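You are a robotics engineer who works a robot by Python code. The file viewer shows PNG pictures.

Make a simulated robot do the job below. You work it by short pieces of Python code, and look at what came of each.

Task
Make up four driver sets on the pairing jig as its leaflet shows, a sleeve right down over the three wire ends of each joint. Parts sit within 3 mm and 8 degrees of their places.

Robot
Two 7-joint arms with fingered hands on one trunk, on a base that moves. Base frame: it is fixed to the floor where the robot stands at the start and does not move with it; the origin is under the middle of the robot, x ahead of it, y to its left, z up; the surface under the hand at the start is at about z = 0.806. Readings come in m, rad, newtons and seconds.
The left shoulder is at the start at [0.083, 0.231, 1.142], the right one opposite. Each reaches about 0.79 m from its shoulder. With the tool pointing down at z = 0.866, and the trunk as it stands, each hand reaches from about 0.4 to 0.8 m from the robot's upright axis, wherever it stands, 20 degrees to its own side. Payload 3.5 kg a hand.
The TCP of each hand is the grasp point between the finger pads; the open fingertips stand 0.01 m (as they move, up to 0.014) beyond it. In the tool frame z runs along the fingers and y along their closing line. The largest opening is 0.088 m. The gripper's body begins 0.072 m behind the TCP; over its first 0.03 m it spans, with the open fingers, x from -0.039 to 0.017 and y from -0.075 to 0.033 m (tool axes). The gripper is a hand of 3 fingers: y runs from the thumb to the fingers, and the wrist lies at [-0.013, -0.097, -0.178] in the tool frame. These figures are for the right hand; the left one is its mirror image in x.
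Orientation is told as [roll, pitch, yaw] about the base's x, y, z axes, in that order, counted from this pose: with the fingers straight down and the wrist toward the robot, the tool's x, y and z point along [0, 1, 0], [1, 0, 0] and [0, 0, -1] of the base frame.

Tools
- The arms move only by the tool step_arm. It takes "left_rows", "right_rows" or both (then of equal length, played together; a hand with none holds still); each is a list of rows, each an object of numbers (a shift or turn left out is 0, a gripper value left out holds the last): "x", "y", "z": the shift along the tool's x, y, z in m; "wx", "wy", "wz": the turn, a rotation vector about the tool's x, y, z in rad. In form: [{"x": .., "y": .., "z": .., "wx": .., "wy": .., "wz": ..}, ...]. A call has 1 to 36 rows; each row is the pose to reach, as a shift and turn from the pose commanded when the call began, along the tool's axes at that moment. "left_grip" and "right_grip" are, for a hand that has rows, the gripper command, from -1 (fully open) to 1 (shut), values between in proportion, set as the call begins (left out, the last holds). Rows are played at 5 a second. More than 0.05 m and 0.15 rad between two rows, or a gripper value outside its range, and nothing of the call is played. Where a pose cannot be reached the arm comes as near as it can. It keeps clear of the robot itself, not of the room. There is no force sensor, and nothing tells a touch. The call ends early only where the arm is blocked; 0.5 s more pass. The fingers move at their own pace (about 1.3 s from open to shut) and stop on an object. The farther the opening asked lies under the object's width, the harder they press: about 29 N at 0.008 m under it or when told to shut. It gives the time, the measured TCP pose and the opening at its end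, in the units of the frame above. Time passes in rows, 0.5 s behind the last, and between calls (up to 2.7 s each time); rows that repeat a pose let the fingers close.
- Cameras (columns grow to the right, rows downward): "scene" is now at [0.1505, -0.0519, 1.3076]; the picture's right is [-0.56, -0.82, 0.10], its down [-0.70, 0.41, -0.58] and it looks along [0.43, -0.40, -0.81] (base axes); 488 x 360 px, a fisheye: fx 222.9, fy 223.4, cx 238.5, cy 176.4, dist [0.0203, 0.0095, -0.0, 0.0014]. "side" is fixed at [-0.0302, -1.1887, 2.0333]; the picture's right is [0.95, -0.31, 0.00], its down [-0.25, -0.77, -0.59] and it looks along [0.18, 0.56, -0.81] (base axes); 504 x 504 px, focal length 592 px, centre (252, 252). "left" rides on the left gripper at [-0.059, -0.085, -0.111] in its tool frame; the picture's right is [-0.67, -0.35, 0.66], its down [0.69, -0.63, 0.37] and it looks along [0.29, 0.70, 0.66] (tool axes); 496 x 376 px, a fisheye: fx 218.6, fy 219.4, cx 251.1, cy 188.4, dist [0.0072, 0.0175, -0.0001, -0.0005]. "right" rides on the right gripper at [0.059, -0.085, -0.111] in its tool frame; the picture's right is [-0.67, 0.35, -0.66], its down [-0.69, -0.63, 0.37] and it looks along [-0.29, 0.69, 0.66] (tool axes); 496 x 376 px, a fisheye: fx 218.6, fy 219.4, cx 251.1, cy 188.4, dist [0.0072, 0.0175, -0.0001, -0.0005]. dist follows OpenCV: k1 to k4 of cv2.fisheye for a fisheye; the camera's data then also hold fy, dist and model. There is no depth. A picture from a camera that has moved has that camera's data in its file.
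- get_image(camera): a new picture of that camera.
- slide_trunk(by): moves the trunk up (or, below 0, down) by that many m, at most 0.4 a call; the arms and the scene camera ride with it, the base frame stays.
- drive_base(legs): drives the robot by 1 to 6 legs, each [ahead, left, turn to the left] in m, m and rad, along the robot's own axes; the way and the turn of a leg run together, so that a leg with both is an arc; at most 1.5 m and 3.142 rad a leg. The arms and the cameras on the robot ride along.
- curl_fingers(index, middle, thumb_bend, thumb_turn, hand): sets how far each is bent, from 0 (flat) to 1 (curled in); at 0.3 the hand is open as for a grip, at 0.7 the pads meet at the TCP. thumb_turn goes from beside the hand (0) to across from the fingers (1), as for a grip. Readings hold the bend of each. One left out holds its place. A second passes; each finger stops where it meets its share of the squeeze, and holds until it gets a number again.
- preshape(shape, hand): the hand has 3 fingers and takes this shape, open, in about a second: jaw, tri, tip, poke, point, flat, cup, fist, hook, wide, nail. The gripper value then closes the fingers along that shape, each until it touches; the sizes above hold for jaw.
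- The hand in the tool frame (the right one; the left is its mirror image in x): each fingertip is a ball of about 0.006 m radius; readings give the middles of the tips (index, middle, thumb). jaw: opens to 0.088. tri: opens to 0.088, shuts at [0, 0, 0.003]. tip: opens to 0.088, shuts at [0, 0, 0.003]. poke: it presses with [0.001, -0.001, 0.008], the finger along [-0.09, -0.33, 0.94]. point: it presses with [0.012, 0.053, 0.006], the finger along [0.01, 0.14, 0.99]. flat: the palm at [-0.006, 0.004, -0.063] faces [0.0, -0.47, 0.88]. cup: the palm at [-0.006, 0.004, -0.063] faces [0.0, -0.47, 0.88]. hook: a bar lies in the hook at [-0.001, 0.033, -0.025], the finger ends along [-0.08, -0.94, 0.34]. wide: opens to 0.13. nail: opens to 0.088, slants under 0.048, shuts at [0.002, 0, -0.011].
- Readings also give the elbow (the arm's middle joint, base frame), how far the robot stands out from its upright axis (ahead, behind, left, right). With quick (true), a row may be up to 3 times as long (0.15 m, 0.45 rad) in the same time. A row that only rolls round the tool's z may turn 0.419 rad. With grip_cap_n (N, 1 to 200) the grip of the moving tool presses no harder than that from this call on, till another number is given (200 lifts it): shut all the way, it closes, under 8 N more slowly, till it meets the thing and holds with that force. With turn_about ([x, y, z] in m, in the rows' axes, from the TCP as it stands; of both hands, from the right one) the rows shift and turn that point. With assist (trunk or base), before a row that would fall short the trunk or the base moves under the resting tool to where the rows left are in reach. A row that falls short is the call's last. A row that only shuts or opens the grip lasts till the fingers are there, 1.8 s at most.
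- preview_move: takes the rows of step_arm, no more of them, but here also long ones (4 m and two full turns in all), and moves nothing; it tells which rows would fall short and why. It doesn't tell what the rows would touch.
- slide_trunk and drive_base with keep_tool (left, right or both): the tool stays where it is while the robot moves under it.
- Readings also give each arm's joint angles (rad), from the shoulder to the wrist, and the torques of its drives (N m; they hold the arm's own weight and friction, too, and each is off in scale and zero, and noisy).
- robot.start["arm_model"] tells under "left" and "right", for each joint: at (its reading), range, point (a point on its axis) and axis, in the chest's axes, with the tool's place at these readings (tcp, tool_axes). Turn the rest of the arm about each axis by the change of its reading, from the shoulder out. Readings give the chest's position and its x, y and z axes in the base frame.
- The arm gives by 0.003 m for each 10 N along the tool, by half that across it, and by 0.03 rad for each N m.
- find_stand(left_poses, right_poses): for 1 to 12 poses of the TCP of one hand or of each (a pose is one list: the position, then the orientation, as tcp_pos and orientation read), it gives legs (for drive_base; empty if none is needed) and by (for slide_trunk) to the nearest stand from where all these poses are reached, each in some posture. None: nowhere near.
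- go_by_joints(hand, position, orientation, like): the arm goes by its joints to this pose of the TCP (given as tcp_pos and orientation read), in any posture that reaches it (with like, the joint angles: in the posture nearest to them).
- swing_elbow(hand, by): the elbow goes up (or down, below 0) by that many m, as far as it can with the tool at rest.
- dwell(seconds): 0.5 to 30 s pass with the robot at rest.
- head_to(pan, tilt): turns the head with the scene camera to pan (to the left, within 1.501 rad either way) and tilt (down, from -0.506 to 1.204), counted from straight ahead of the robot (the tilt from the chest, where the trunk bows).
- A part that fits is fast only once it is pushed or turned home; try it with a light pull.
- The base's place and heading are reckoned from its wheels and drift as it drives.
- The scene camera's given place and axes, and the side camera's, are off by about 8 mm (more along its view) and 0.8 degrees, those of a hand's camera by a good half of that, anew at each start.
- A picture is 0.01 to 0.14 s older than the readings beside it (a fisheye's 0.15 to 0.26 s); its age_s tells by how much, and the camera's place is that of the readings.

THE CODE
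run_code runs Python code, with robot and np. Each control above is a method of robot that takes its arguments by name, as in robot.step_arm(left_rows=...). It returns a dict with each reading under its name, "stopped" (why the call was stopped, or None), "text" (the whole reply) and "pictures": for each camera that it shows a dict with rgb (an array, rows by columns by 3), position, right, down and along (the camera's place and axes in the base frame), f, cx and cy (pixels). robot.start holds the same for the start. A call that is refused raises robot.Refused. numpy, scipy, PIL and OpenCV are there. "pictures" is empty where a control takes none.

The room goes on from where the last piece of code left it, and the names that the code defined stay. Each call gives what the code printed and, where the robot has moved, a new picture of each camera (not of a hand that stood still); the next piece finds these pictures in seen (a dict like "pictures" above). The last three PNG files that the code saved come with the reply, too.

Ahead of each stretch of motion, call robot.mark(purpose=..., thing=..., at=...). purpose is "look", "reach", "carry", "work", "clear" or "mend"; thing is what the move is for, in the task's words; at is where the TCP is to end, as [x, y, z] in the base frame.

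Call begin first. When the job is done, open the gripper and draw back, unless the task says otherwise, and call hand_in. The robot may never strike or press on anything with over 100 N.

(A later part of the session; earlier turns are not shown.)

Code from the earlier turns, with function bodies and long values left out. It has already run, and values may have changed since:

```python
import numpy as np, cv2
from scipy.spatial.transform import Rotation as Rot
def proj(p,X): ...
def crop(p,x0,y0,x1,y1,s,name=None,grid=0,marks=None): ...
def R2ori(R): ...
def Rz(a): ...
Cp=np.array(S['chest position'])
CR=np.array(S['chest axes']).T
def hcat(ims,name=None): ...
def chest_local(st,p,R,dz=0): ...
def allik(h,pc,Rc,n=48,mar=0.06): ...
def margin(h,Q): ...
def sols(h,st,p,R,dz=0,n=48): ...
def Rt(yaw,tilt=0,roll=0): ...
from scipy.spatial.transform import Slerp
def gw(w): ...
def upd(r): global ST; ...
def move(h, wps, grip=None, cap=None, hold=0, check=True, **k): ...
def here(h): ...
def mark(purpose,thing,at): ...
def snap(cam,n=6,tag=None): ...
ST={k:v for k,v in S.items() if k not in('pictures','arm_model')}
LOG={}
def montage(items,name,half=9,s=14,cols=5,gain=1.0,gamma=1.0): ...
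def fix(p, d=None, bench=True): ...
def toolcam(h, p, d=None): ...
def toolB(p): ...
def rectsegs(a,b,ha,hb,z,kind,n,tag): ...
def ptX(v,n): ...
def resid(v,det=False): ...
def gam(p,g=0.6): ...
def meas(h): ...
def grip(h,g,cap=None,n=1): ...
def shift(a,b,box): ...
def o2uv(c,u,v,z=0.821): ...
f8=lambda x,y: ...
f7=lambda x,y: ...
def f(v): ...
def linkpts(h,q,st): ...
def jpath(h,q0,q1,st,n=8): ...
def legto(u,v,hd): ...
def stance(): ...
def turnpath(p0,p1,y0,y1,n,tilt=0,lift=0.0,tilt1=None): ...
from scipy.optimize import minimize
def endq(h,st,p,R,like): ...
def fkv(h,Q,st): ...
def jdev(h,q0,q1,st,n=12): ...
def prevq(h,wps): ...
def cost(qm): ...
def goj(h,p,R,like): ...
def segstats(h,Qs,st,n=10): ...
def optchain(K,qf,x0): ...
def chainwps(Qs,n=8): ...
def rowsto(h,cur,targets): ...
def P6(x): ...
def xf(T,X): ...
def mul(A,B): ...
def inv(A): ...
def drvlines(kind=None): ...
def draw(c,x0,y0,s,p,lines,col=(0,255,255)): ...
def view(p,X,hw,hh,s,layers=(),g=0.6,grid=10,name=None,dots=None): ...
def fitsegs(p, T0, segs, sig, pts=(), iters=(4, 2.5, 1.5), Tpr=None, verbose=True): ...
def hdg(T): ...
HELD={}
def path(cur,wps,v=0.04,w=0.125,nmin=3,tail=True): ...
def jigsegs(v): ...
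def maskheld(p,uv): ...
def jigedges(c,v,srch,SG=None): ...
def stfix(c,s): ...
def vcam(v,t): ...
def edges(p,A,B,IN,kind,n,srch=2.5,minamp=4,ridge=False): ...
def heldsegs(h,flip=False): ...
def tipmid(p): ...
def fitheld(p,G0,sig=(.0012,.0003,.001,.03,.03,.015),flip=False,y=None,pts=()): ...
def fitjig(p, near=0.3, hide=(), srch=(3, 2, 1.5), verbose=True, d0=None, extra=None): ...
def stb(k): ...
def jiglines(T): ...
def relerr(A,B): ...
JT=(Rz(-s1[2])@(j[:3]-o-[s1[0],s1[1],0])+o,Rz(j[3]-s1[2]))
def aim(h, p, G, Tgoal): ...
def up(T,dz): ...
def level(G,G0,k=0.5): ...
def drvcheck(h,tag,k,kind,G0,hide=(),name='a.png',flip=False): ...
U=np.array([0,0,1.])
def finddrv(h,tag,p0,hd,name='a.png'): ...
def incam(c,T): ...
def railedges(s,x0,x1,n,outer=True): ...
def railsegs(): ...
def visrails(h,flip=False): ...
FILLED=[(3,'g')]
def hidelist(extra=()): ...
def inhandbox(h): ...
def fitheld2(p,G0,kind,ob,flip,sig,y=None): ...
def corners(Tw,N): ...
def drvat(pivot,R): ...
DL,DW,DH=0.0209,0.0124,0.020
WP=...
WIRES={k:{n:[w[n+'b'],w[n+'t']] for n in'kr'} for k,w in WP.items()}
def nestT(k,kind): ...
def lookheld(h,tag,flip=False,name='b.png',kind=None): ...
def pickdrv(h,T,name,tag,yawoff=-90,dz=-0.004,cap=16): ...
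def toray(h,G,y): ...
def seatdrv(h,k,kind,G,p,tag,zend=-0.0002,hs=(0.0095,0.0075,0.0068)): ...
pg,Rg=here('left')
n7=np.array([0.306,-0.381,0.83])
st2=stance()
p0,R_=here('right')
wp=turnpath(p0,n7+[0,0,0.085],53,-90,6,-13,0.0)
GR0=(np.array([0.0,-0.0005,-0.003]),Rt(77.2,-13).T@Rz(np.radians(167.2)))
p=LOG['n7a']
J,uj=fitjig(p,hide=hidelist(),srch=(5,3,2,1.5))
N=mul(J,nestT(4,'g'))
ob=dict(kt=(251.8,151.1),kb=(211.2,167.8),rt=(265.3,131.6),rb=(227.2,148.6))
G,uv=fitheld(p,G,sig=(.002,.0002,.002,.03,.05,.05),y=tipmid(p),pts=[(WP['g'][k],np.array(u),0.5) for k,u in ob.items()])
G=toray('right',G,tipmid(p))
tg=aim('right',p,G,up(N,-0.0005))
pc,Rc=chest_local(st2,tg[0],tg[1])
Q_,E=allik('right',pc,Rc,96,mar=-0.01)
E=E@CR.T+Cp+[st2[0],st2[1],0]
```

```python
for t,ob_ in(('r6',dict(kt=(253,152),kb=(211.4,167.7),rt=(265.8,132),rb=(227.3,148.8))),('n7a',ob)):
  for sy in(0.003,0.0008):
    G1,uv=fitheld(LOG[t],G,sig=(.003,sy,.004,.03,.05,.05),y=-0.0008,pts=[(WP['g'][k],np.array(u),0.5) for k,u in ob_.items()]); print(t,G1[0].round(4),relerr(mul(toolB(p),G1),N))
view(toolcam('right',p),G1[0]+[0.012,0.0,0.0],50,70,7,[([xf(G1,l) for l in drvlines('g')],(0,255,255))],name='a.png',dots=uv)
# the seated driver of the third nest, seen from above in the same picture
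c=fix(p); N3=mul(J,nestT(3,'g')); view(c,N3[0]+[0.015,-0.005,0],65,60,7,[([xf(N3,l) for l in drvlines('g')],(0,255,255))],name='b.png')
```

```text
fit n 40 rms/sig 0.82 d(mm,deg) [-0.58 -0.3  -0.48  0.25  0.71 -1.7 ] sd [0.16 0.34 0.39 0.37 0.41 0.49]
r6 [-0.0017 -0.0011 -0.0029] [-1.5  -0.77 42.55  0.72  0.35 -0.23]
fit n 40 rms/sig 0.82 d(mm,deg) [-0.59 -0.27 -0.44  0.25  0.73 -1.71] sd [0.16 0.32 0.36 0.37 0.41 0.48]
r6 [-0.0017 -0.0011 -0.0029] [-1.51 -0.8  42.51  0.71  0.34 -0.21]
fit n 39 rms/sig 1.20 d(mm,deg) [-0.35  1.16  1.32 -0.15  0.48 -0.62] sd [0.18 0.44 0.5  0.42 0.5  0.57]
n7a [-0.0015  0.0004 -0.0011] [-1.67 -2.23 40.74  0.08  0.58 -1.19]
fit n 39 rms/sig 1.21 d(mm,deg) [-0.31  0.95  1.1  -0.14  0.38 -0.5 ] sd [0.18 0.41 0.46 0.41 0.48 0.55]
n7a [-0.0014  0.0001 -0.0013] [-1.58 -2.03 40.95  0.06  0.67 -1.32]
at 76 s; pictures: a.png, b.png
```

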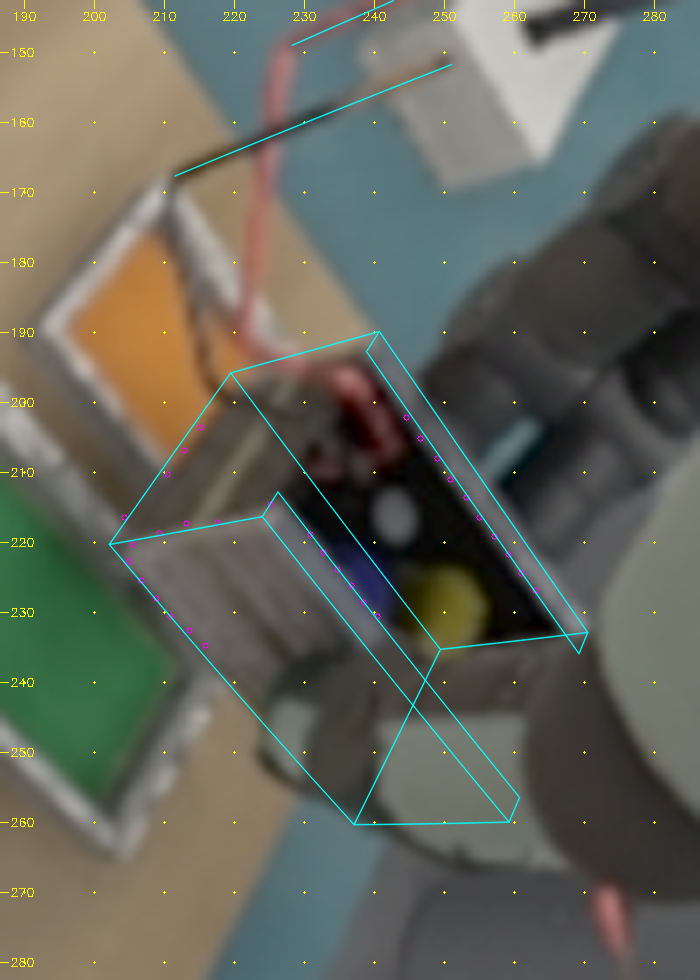

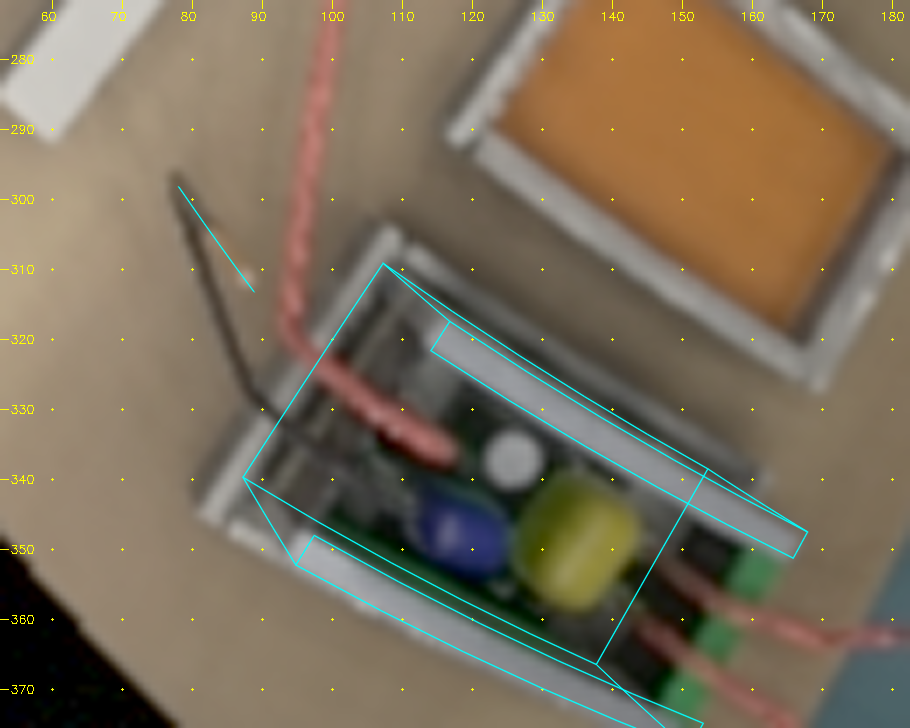

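```python
G,uv=fitheld(LOG['r6'],G,sig=(.003,.0008,.004,.03,.05,.05),y=-0.0008,pts=[(WP['g'][k],np.array(u),0.5) for k,u in dict(kt=(253,152),kb=(211.4,167.7),rt=(265.8,132),rb=(227.3,148.8)).items()])
print(shift(LOG['r6']['rgb'],p['rgb'],inhandbox('right'))); G=toray('right',G,-0.0007)
JT=(J[0]*[1,1,0]+[0,0,JT[0][2]],JT[1]) if False else (JT[0]+[0.003,-0.0007,0],JT[1])
s,J,N=seatdrv('right',4,'g',G,p,'n7')
```

```text
fit n 40 rms/sig 0.82 d(mm,deg) [-0.59 -0.27 -0.44  0.25  0.73 -1.71] sd [0.16 0.32 0.36 0.37 0.41 0.48]
(array([-0.06,  0.42], dtype=float32), 0.916)
right bench [ 0.3094 -0.3823  0.8392] rpy [-12.7  -0.6 -89.9] open 0.021 q [0.5, -0.07, 0.44, 2.11, 0.78, 2.88, 2.41] elb [ 0.13 -0.2   0.83]
above [ 0.58 -0.54  9.03 -0.05  0.21 -0.23] slip px (array([-0.48,  0.02], dtype=float32), 0.893)
right bench [ 0.3081 -0.3824  0.8367] rpy [-12.7  -0.5 -90. ] open 0.021 q [0.5, -0.07, 0.44, 2.11, 0.79, 2.88, 2.41] elb [ 0.13 -0.2   0.83]
above [ 0.19 -0.58  5.94 -0.05  0.22 -0.11] slip px (array([-0.47,  0.04], dtype=float32), 0.892)
right bench [ 0.3093 -0.3814  0.8383] rpy [-12.3  -0.9 -89.4] open 0.0217 q [0.49, -0.07, 0.42, 2.12, 0.8, 2.88, 2.41] elb [ 0.12 -0.2   0.83]
above [ 0.52  0.18  7.87 -0.38 -0.1   0.37] slip px (array([-0.21,  0.34], dtype=float32), 0.912)
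right bench [ 0.3096 -0.3818  0.8311] rpy [-12.1  -0.4 -89.9] open 0.022 q [0.48, -0.06, 0.42, 2.11, 0.82, 2.88, 2.44] elb [ 0.12 -0.2   0.83]
down [ 0.88 -0.42  1.68  0.03 -0.25 -0.18] slip px (array([-0.26, -0.24], dtype=float32), 0.875) dtorque [-1.1 -0.7  0.9 -0.8 -0.1 -0.1 -0.1]
at 80 s; pictures: scene, right, side, a.png
```

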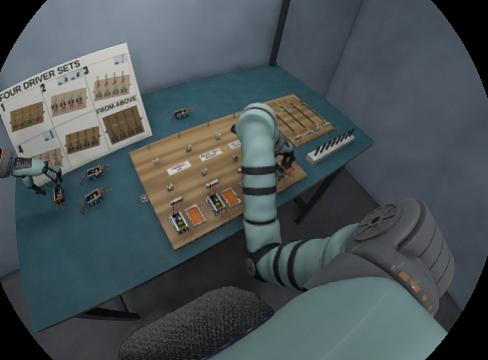

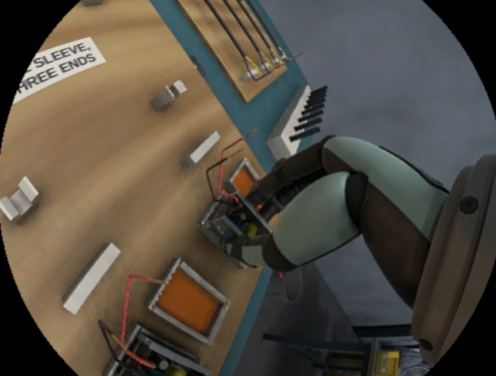

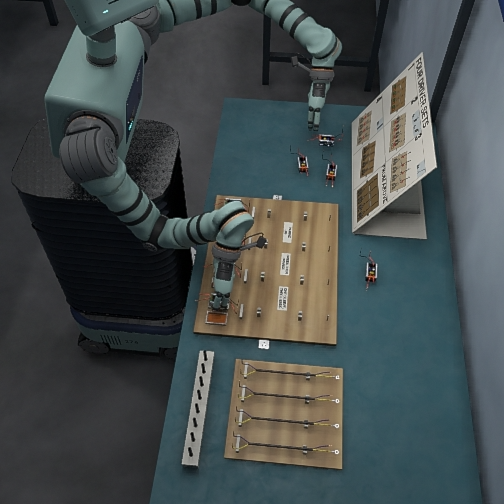

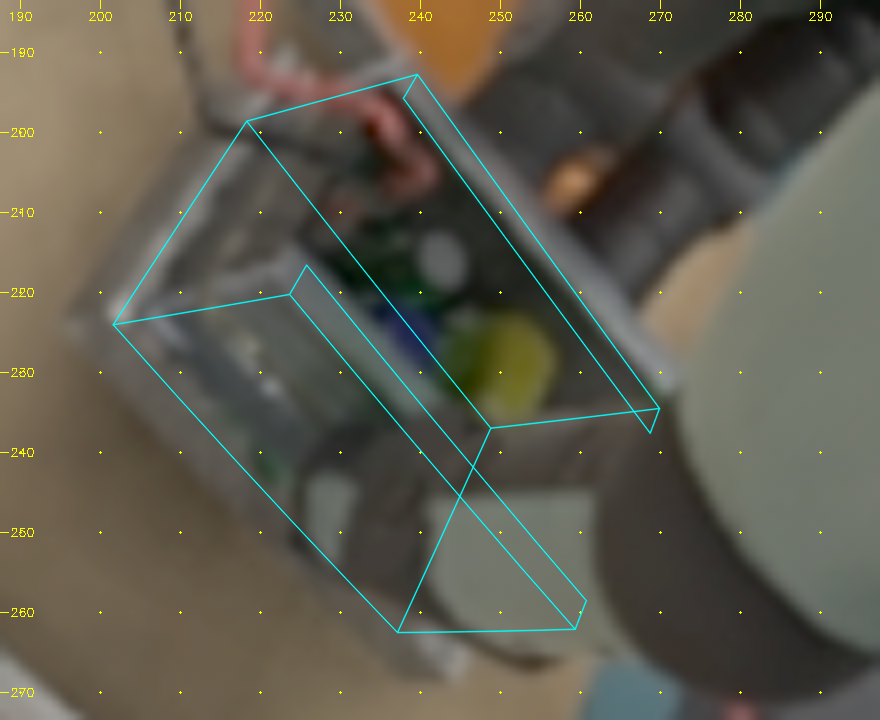

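```python
ct=toolcam('right',s); ct['mask']=False
montage([(ct,proj(ct,xf(G,WP['g'][k]))+d,k) for k,d in[('kt',(-4,-1)),('kb',(-3,2)),('rt',(-4,-1)),('rb',(-3,2))]],'b.png',half=8,s=16,cols=4,gamma=0.7)
view(fix(s),N[0]+[0.0,0.03,-0.01],110,110,5,[(jiglines(J),(255,128,0))],name='a.png',g=0.7)
```

```text
at 80 s; pictures: b.png, a.png
```

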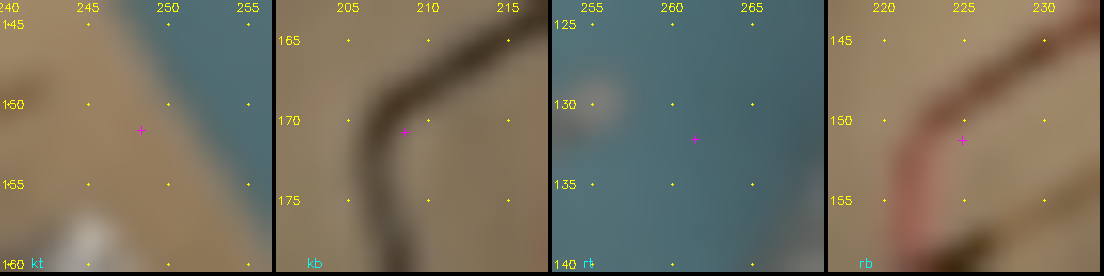

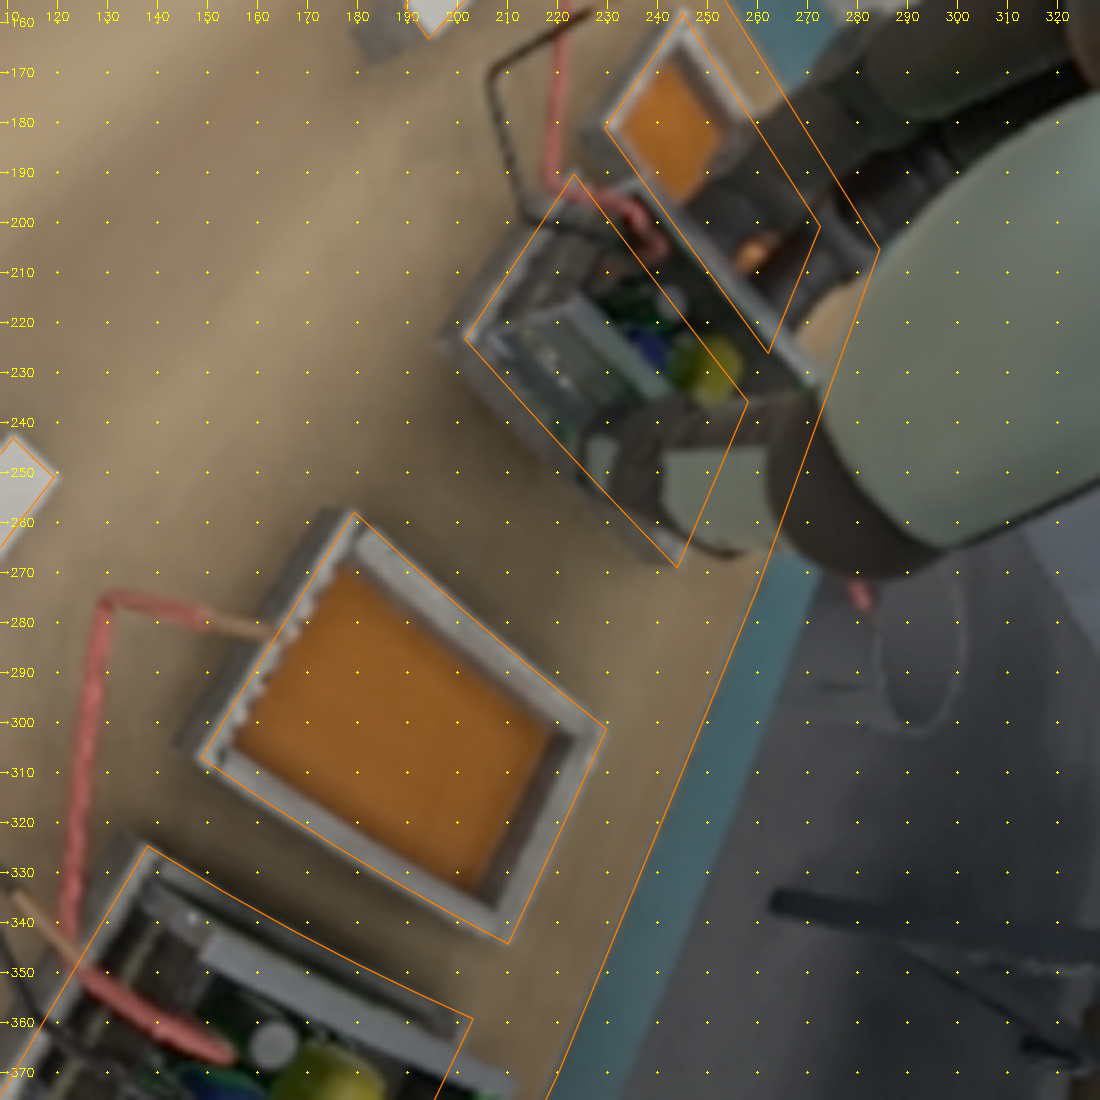

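```python
ob=dict(kt=(243.3,148.7),kb=(206.8,169.7),rt=(255.3,130.0),rb=(222.2,150.8))
G2,uv=fitheld2(s,G,'g',ob,False,(.004,.0003,.005,.03,.3,.05),y=-0.0007); Tw=mul(toolB(s),G2); print(G2[0].round(4),relerr(Tw,N)); corners(Tw,N); print(ST['right_fingertips'])
```

```text
fit n 26 rms/sig 0.97 d(mm,deg) [ 1.61  0.05 -0.49  1.53 -5.43 -0.54] sd [0.14 0.26 0.31 0.4  0.43 0.44]
[-0.0004 -0.0006 -0.0029] [ 2.56 -0.46  1.82  1.63  5.2   0.01]
{'fl': [21.6, 12.5, 0.4], 'fr': [21.5, -12.3, -0.3], 'bl': [-20.0, 12.5, 4.2], 'br': [-20.1, -12.3, 3.5]}
[[0.0047, 0.0165, 0.0031], [-0.0091, 0.0164, 0.0018], [0.0003, -0.0164, 0.0016]]
at 80 s; pictures: none, as the robot has not moved
```

```python
piv=xf(Tw,(DL,0,-DH)); pl=np.array([DL,0,-DH]); Rn=Rot.from_rotvec(Tw[1][:,1]*np.radians(-5.0)).as_matrix()@Tw[1]
Rh=Slerp([0,1],Rot.from_matrix([Tw[1],Rn]))(0.5).as_matrix()
wp=[aim('right',s,G2,drvat(piv+[0,0,0.0004],Rh)),aim('right',s,G2,drvat(piv+[0,0,0.0003],Rn))]
print((wp[-1][0]-here('right')[0]).round(4))
mark('mend','far green driver',wp[-1][0])
r=move('right',wp,v=0.002,w=0.04)
s2=snap('right',12,'n7d'); s2['held']=True; J,uj=fitjig(s2,hide=hidelist([(4,'g')])); N=mul(J,nestT(4,'g')); print(relerr(mul(toolB(s2),G2),N),ST['right_joint torques'],s['st']['right_joint torques'],LOG['n7b2']['st']['right_joint torques'])
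view(fix(s2),N[0]+[0.014,-0.008,0],55,65,8,[([xf(N,l) for l in drvlines('g')],(0,255,255))],name='a.png')
```

```text
[-0.0016  0.0001 -0.0015]
right bench [ 0.3078 -0.3813  0.8306] rpy [ -7.5  -0.2 -89.8] open 0.0221 q [0.43, -0.04, 0.4, 2.17, 0.91, 2.88, 2.52] elb [ 0.11 -0.21  0.83]
jig n 104 mad 0.25 d [-1.66  1.09 -0.41  0.31 -0.19 -0.11] sd [0.05 0.06 0.11 0.06 0.06 0.05]
[0.97 0.29 0.03 1.8  0.49 0.14] [3.94, 0.39, 0.6, 3.65, -0.48, -0.44, -0.21] [6.9, 0.9, -0.01, 3.84, -0.35, -0.27, -0.09] [7.99, 1.62, -0.94, 4.6, -0.27, -0.22, -0.01]
at 81 s; pictures: scene, right, side, a.png
```

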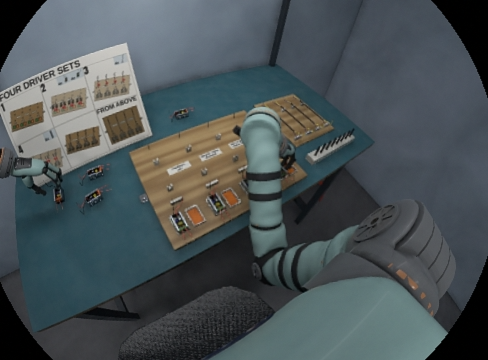

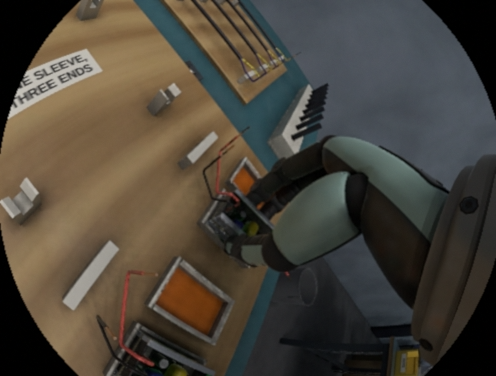

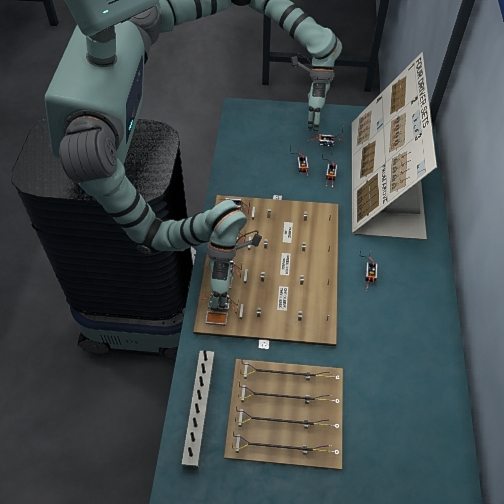

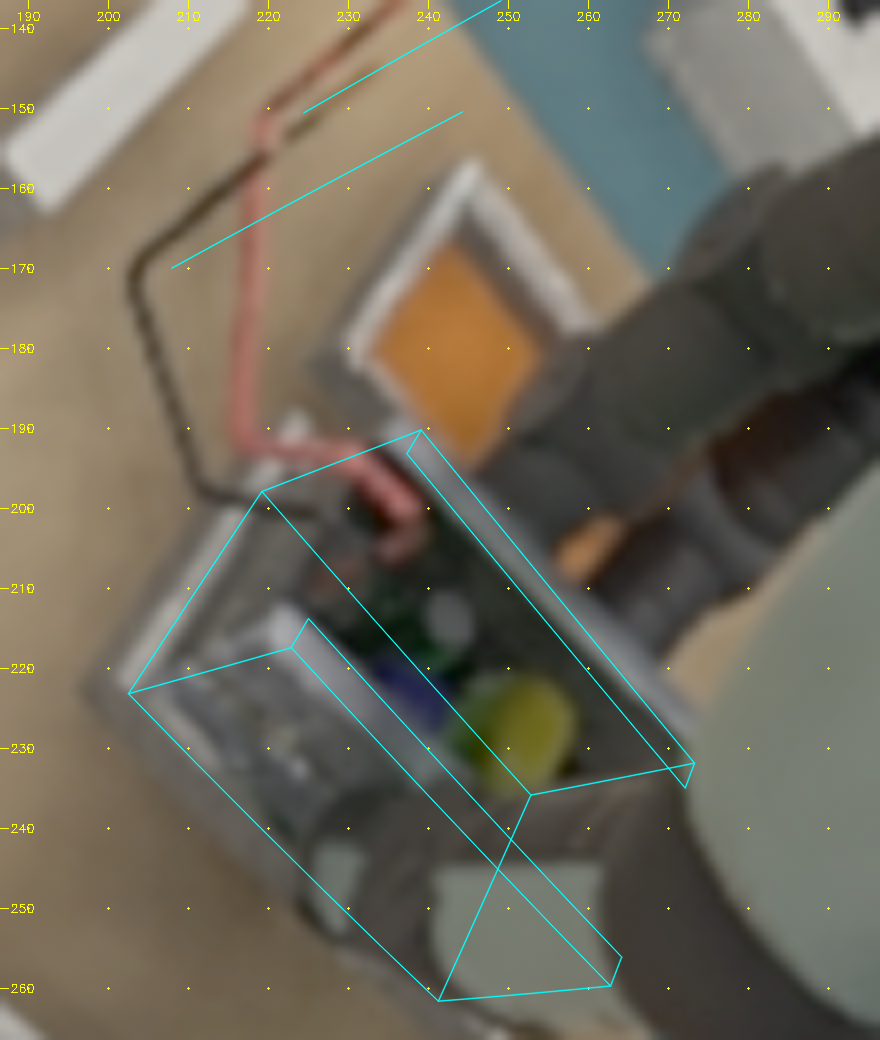

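```python
ct=toolcam('right',s2); ct['mask']=False
Gg=mul(inv(toolB(s2)),mul(N,mul(inv(mul(fitjig(s,hide=hidelist([(4,'g')]),verbose=False)[0],nestT(4,'g'))),Tw)))
ob=dict(kb=(203.3,170.5),rb=(219.2,151.0))
G3,uv=fitheld2(s2,Gg,'g',ob,False,(.002,.0003,.002,.02,.05,.03),y=-0.0007); Tw3=mul(toolB(s2),G3); print(G3[0].round(4),relerr(Tw3,N)); corners(Tw3,N)
piv=xf(Tw3,pl); pit=relerr(Tw3,N)[4]; Rn=Rot.from_rotvec(Tw3[1][:,1]*np.radians(-pit)).as_matrix()@Tw3[1]; Rh=Slerp([0,1],Rot.from_matrix([Tw3[1],Rn]))(0.5).as_matrix()
a1=piv+[0,0,0.004]; a2=a1+[0.0015,0,0]
wp=[aim('right',s2,G3,drvat(a1,Tw3[1])),aim('right',s2,G3,drvat(a2,Tw3[1])),aim('right',s2,G3,drvat(a2,Rh)),aim('right',s2,G3,drvat(a2,Rn))]
r=move('right',wp,v=0.0025,w=0.04)
s3=snap('right',12,'n7e'); s3['held']=True; J,uj=fitjig(s3,hide=hidelist([(4,'g')])); N=mul(J,nestT(4,'g')); Tn=mul(toolB(s3),G3); print(relerr(Tn,N),ST['right_joint torques'])
view(fix(s3),N[0]+[0.014,-0.008,0],55,65,8,[([xf(N,l) for l in drvlines('g')],(0,255,255)),([xf(Tn,l) for l in WIRES['g'].values()],(255,0,255))],name='a.png')
```

```text
fit n 21 rms/sig 0.47 d(mm,deg) [-0.18  0.07  0.11 -0.22 -0.86 -0.16] sd [0.19 0.29 0.36 0.44 0.61 0.49]
[ 0.0008 -0.0006 -0.0048] [2.36 0.29 1.73 1.43 6.06 0.17]
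{'fl': [21.0, 13.2, -0.1], 'fr': [21.0, -11.6, -0.7], 'bl': [-20.5, 13.1, 4.4], 'br': [-20.5, -11.7, 3.7]}
right bench [ 0.3071 -0.3805  0.8317] rpy [ -1.3  -0.1 -90.3] open 0.022 q [0.36, -0.0, 0.35, 2.24, 1.02, 2.88, 2.64] elb [ 0.09 -0.22  0.82]
jig n 114 mad 0.31 d [-0.88  1.52 -0.74  0.38 -0.27 -0.19] sd [0.04 0.06 0.12 0.06 0.06 0.05]
[ 0.5   0.69  3.2   1.5  -0.12 -0.13] [5.02, 1.7, 0.1, 3.55, -0.27, -0.19, -0.09]
at 82 s; pictures: scene, right, side, a.png
```

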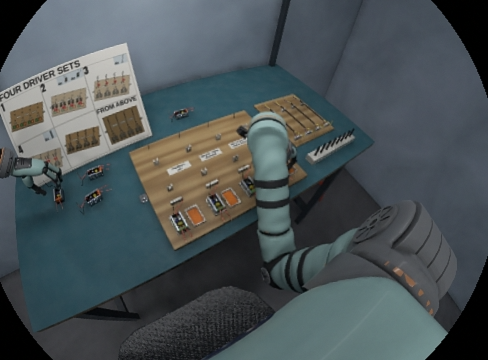

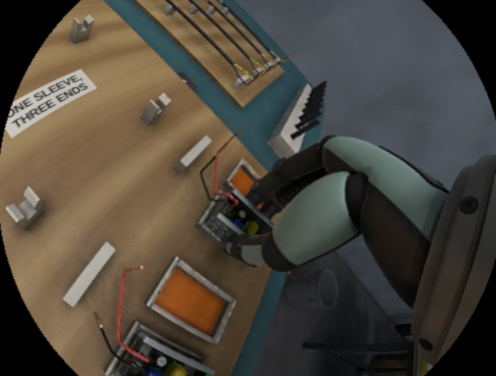

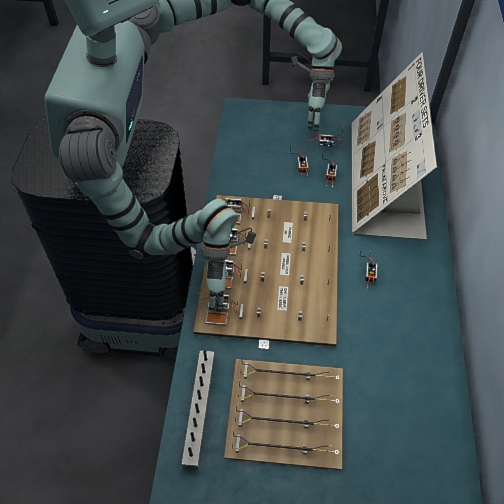

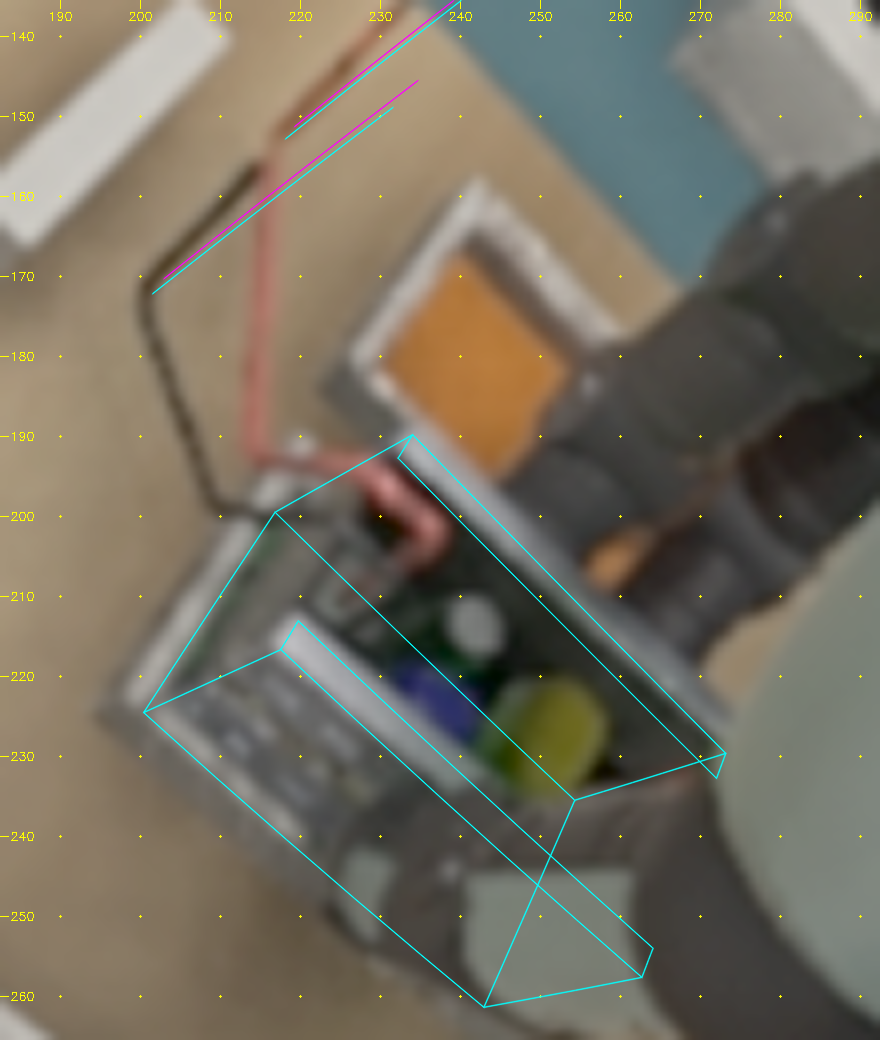

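```python
pg,Rg=here('right')
r=move('right',[(pg+[0.001,-0.0002,0.0008],Rg),(pg+[0.0022,-0.0004,0.0004],Rg)],v=0.0015)
s4=snap('right',12,'n7f'); s4['held']=True; J,uj=fitjig(s4,hide=hidelist([(4,'g')])); N=mul(J,nestT(4,'g')); Tn=mul(toolB(s4),G3); print(relerr(Tn,N),ST['right_joint torques'])
a=view(fix(s4),N[0]+[0.014,-0.008,0],48,58,7,[([xf(N,l) for l in drvlines('g')],(0,255,255))])
b=crop(gam(s4,0.6),190,185,245,245,13,grid=10); hcat([a,b],'a.png')
```

```text
right bench [ 0.3075 -0.3813  0.8324] rpy [ -1.4  -0.  -90.3] open 0.022 q [0.37, -0.02, 0.37, 2.23, 1.07, 2.81, 2.69] elb [ 0.09 -0.22  0.82]
jig n 114 mad 0.30 d [-1.62  1.55  0.21  0.38 -0.23 -0.09] sd [0.05 0.06 0.12 0.06 0.06 0.05]
[ 1.57 -0.08  3.    1.54 -0.05 -0.25] [6.37, 2.59, -0.15, 4.09, -0.35, -0.26, -0.03]
at 83 s; pictures: scene, side, a.png
```

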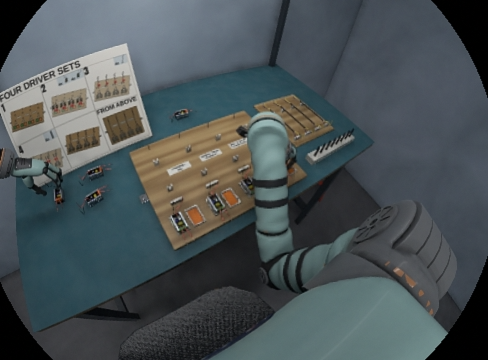

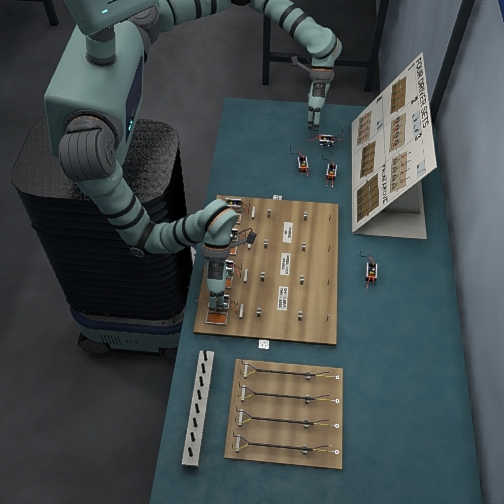

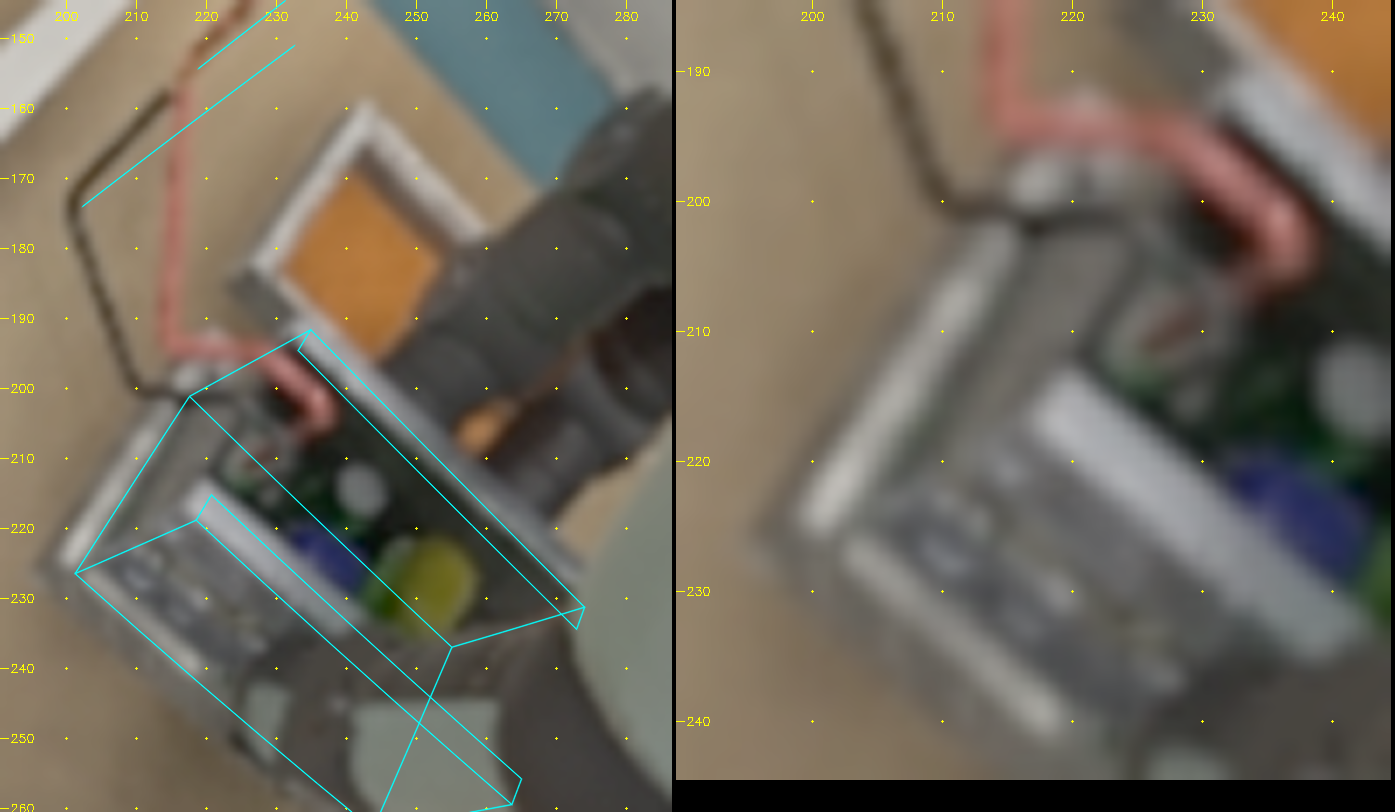

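```python
ob=dict(kb=(200.6,173.3),rb=(216,154))
Gg=(G3[0],Rot.from_rotvec(G3[1][:,1]*np.radians(3.3)).as_matrix()@G3[1])
G4,uv=fitheld2(s4,Gg,'g',ob,False,(.002,.0003,.002,.02,.05,.03),y=-0.0007); Tw4=mul(toolB(s4),G4); print(G4[0].round(4),relerr(Tw4,N)); corners(Tw4,N)
piv=xf(Tw4,pl); pit=relerr(Tw4,N)[4]; Rn=Rot.from_rotvec(Tw4[1][:,1]*np.radians(-pit)).as_matrix()@Tw4[1]
wp=[aim('right',s4,G4,drvat(piv+[0.0007,0,0.0003],Tw4[1])),aim('right',s4,G4,drvat(piv+[0.0009,0,0],Rn)),aim('right',s4,G4,drvat(piv+[0.0009,0,-0.001],Rn))]
r=move('right',wp,v=0.0015,w=0.03)
s5=snap('right',12,'n7g'); s5['held']=True; J,uj=fitjig(s5,hide=hidelist([(4,'g')])); N=mul(J,nestT(4,'g')); Tn=mul(toolB(s5),G4); print(relerr(Tn,N),ST['right_joint torques'])
a=view(fix(s5),N[0]+[0.014,-0.008,0],48,58,7,[([xf(N,l) for l in drvlines('g')],(0,255,255)),([xf(Tn,l) for l in WIRES['g'].values()],(255,0,255))])
b=crop(gam(s5,0.6),190,185,245,245,13,grid=10); hcat([a,b],'a.png')
```

```text
fit n 22 rms/sig 0.53 d(mm,deg) [ 0.28  0.01  0.57 -0.4  -0.98 -0.23] sd [0.2  0.29 0.37 0.45 0.57 0.45]
[ 0.0011 -0.0007 -0.0042] [ 1.83 -0.03  2.42  1.16  4.23  0.04]
{'fl': [21.2, 12.8, 1.2], 'fr': [21.2, -12.0, 0.7], 'bl': [-20.5, 12.7, 4.3], 'br': [-20.5, -12.0, 3.8]}
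right bench [ 0.3083 -0.3814  0.8291] rpy [  2.8  -0.1 -90.4] open 0.0221 q [0.3, 0.05, 0.31, 2.27, 1.14, 2.86, 2.78] elb [ 0.07 -0.24  0.82]
jig n 117 mad 0.36 d [-0.66  1.5  -0.06  0.37 -0.13 -0.08] sd [0.05 0.06 0.12 0.06 0.06 0.05]
[ 1.32 -0.18 -0.55  1.12 -0.08 -0.01] [5.97, 1.84, 0.25, 4.33, -0.22, -0.17, -0.02]
at 84 s; pictures: scene, right, side, a.png
```

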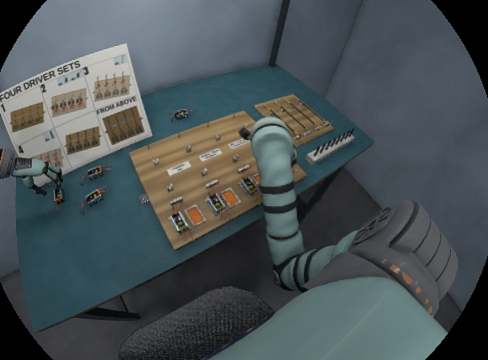

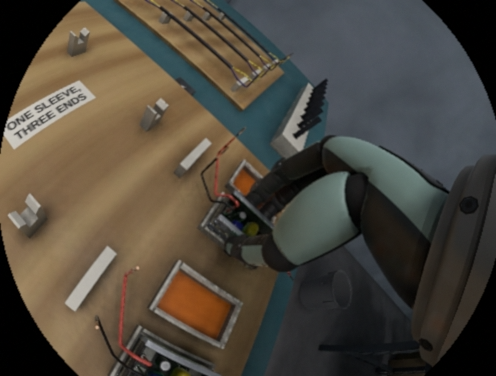

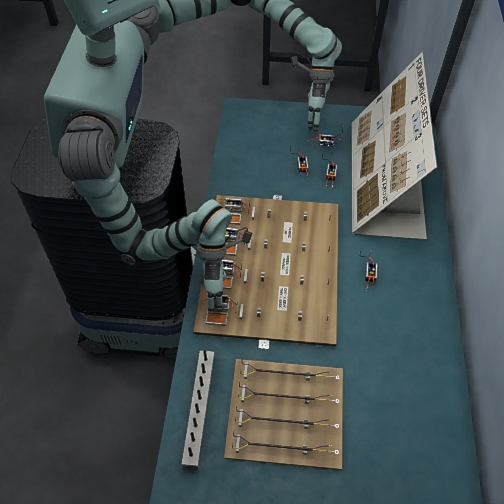

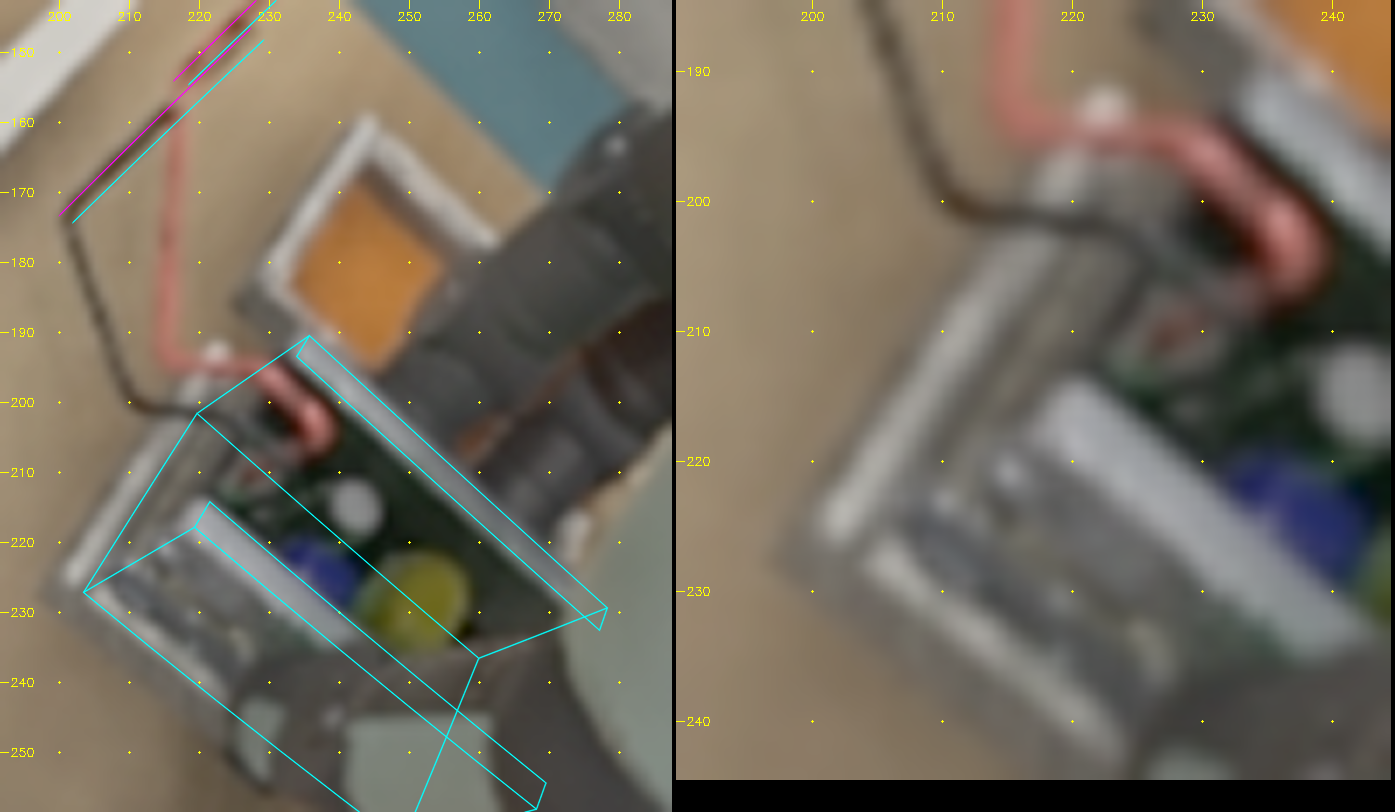

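```python
pg,Rg=here('right'); mark('clear','green driver in the fourth nest',pg+[0,0,0.07])
wp=[(pg+[0,0,0.03],Rt(-90,-2)),(pg+[0.004,-0.01,0.07],Rt(-88,-10))]
print(prevq('right',wp))
grip('right',gw(0.036)); FILLED.append((4,'g'))
r=move('right',wp,v=0.025)
s6=snap('right',12,'n7h'); J,uj=fitjig(s6,hide=hidelist()); N=mul(J,nestT(4,'g')); c=fix(s6); c['mask']=False
T,uv=fitsegs(c,N,railsegs(),[.003,.003,.0007,.01,.03,.03]); print('seated',relerr(T,N))
view(c,N[0]+[0.014,-0.008,0],55,55,8,[([xf(N,l) for l in drvlines('g')],(0,255,255))],name='a.png')
```

```text
(4, 4, 'every row is in reach')
right bench [ 0.3082 -0.3815  0.8289] rpy [  2.8  -0.1 -90.4] open 0.0356 q [0.3, 0.05, 0.31, 2.27, 1.14, 2.86, 2.78] elb [ 0.07 -0.24  0.82]
[[0.0051, 0.0232, 0.0026], [-0.0087, 0.0236, 0.0042], [-0.0005, -0.0252, 0.0029]]
right bench [ 0.3111 -0.3899  0.899 ] rpy [ -9.7  -0.1 -88.2] open 0.0362 q [0.68, -0.09, 0.55, 2.2, 0.69, 2.86, 2.19] elb [ 0.17 -0.19  0.86]
jig n 182 mad 0.35 d [-2.42  1.64  0.49 -0.11 -0.13  0.05] sd [0.05 0.06 0.13 0.09 0.08 0.04]
fit n 44 rms/sig 0.52 d(mm,deg) [ 0.85  0.22  0.    0.17  1.36 -0.46] sd [0.33 0.28 0.58 0.48 0.98 0.53]
seated [ 0.85  0.22 -0.    0.17  1.36 -0.46]
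at 88 s; pictures: scene, right, side, a.png
```

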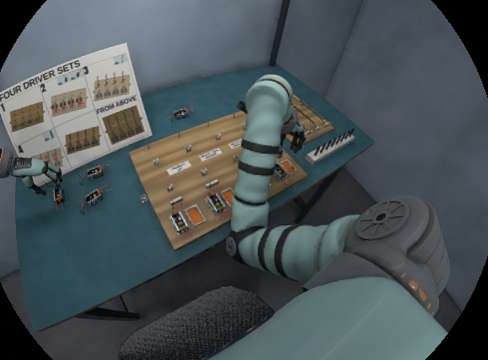

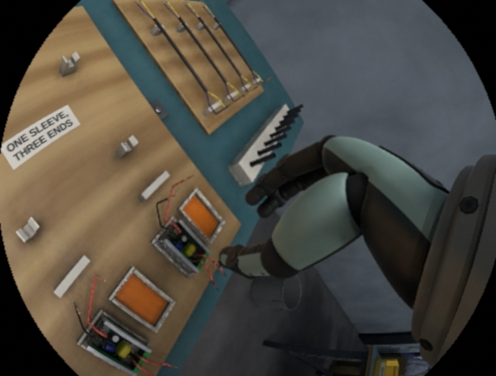

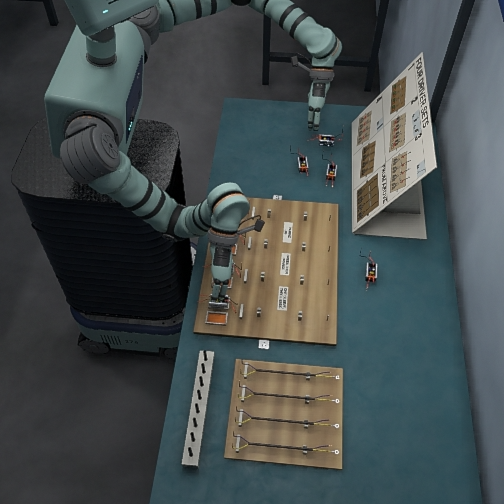

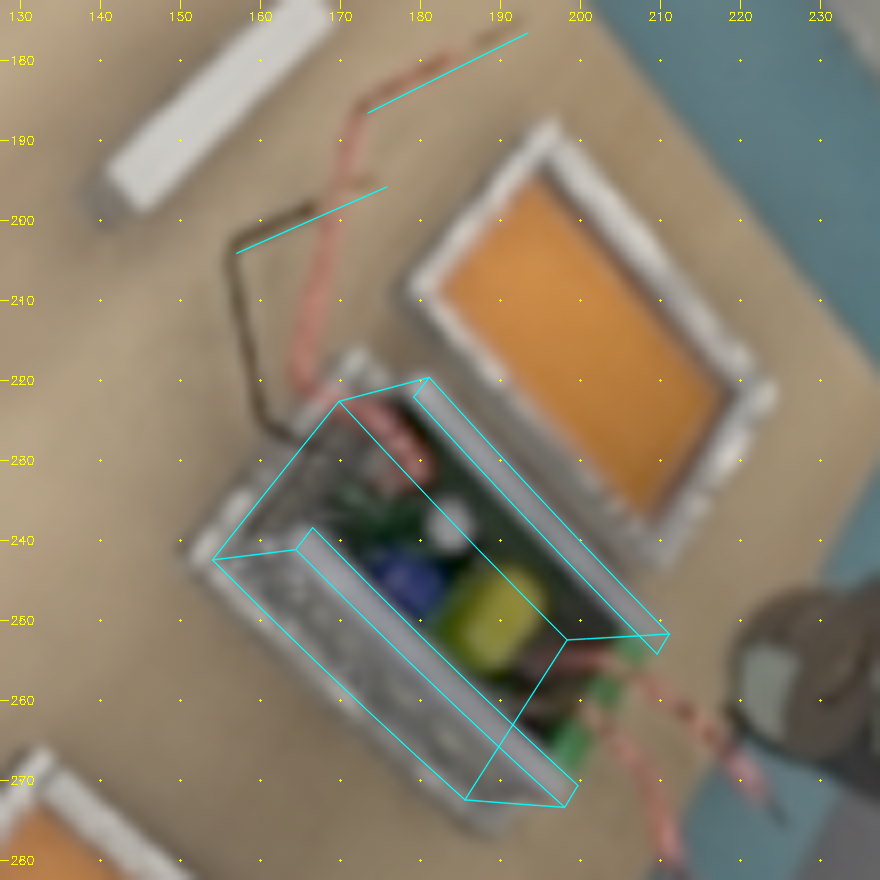

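```python
q0=np.array(ST['right_joint angles']); out=[]
for u in(0.2,0.3,0.4,0.5):
  for v in(-0.45,-0.55,-0.65):
    for z in(0.96,1.05):
      for y in(-120,-90,-60,-30,0,30,60,90,150,180):
        Q_,E=sols('right',st2,[u,v,z],Rt(y),n=14)
        for q,e in zip(Q_,E):
            if q[2]<-0.2 and margin('right',q)>0.15:
                dev,sink,P_,tl,E_,Q=segstats('right',[q0,q],st2,8); out.append((round(dev[0],3),u,v,z,y,q.round(2).tolist(),round(sink[0],3),round(tl.max()),E_[:,2].min().round(2)))
out.sort(key=lambda x:x[0]+5*x[6])
for o in out[:14]: print(o)
```

```text
(np.float64(0.158), 0.5, -0.55, 0.96, -120, [1.3, 0.99, -0.58, 0.7, 2.57, 2.58, -2.4], np.float64(0.0), 81, np.float64(0.86))
(np.float64(0.161), 0.2, -0.65, 0.96, 30, [-0.68, 2.39, -0.96, 1.28, 0.51, 1.66, 0.33], np.float64(0.0), 160, np.float64(0.85))
(np.float64(0.175), 0.4, -0.65, 1.05, -120, [1.2, 1.4, -0.58, 0.94, 2.67, 2.71, -2.67], np.float64(0.0), 86, np.float64(0.86))
(np.float64(0.195), 0.2, -0.65, 1.05, 60, [0.12, 2.17, -0.96, 0.9, -0.62, 2.11, 0.28], np.float64(0.0), 126, np.float64(0.86))
(np.float64(0.231), 0.2, -0.65, 0.96, 90, [0.21, 1.82, -0.58, 0.78, -1.48, 2.4, -0.16], np.float64(0.0), 113, np.float64(0.86))
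(np.float64(0.239), 0.2, -0.55, 1.05, 150, [0.34, 2.19, -0.58, 1.46, -1.81, 2.57, -0.83], np.float64(0.0), 92, np.float64(0.86))
(np.float64(0.24), 0.2, -0.65, 0.96, 60, [0.08, 2.06, -0.96, 1.0, -0.51, 1.83, 0.35], np.float64(0.0), 130, np.float64(0.86))
(np.float64(0.242), 0.3, -0.55, 1.05, 90, [0.71, 1.84, -0.58, 1.09, -1.6, 2.4, 0.38], np.float64(0.0), 89, np.float64(0.86))
(np.float64(0.246), 0.3, -0.65, 0.96, 30, [-0.06, 2.02, -0.58, 1.06, -0.38, 1.31, 1.16], np.float64(0.0), 127, np.float64(0.86))
(np.float64(0.247), 0.2, -0.55, 1.05, 90, [0.38, 2.34, -0.96, 1.41, -0.83, 2.02, 0.13], np.float64(0.0), 108, np.float64(0.86))
(np.float64(0.255), 0.2, -0.45, 1.05, 180, [0.7, 2.14, -0.58, 1.97, -2.05, 2.69, -0.86], np.float64(0.0), 72, np.float64(0.86))
(np.float64(0.26), 0.2, -0.45, 1.05, 150, [0.49, 2.28, -0.58, 1.84, -1.46, 2.3, -0.33], np.float64(0.0), 83, np.float64(0.86))
(np.float64(0.26), 0.2, -0.55, 1.05, 180, [0.44, 2.21, -0.58, 1.64, -2.06, 2.54, -1.17], np.float64(0.0), 86, np.float64(0.86))
(np.float64(0.266), 0.4, -0.45, 1.05, 90, [1.08, 1.52, -0.58, 1.16, -1.81, 2.33, 0.81], np.float64(0.0), 77, np.float64(0.86))
at 88 s; pictures: none, as the robot has not moved
```

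```python
def cost(q):
    dev,sink,P_,tl,E,Q=segstats('right',[q0,q],st2,12); sp=lambda a:np.sum(np.maximum(0,a)**2)
    return 400*sp(dev-0.10)+3000*sp(sink-0.0)+500*sp(0.99-P_[-1,2])+300*sp(P_[-1,2]-1.12)+100*sp(P_[-1,1]+0.52)+100*sp(P_[:,0]-0.55)+0.004*np.sum((tl/45)**4)+0.3*(tl[-1]/40)**2+20*sp(q[2]+0.6)+20*sp(0.35-margin('right',q))+20*sp(1.0-q[3])+300*sp(np.minimum(E[:,0]-0.17,0.92-E[:,2]))
res_=[]
for o in out[:14]:
    s_=minimize(cost,np.array(o[5]),method='BFGS',options=dict(maxiter=100)); res_.append((s_.fun,s_.x))
res_.sort(key=lambda x:x[0]); seen_=[]
for f_,q in res_:
    if any(np.abs(q-x).max()<0.2 for x in seen_): continue
    seen_.append(q); dev,sink,P_,tl,E,Q=segstats('right',[q0,q],st2,12); pm,Rm,e,w=linkpts('right',q,st2); print(round(f_,2),q.round(2),dev.round(2),round(tl.max()),round(tl[-1]),pm.round(2),np.degrees(R2ori(Rm)).round(0),e.round(2))
```

```text
1.3 [ 1.12  1.06 -0.54  1.22  2.54  2.54 -1.73] [0.12] 87 33 [ 0.54 -0.52  0.99] [  32.    3. -128.] [ 0.23 -0.43  1.07]
1.37 [ 0.03  2.26 -0.9   0.95 -0.6   2.56  0.37] [0.12] 125 24 [ 0.22 -0.57  1.12] [ 19. -16.  48.] [ 0.05 -0.47  1.28]
at 88 s; pictures: none, as the robot has not moved
```

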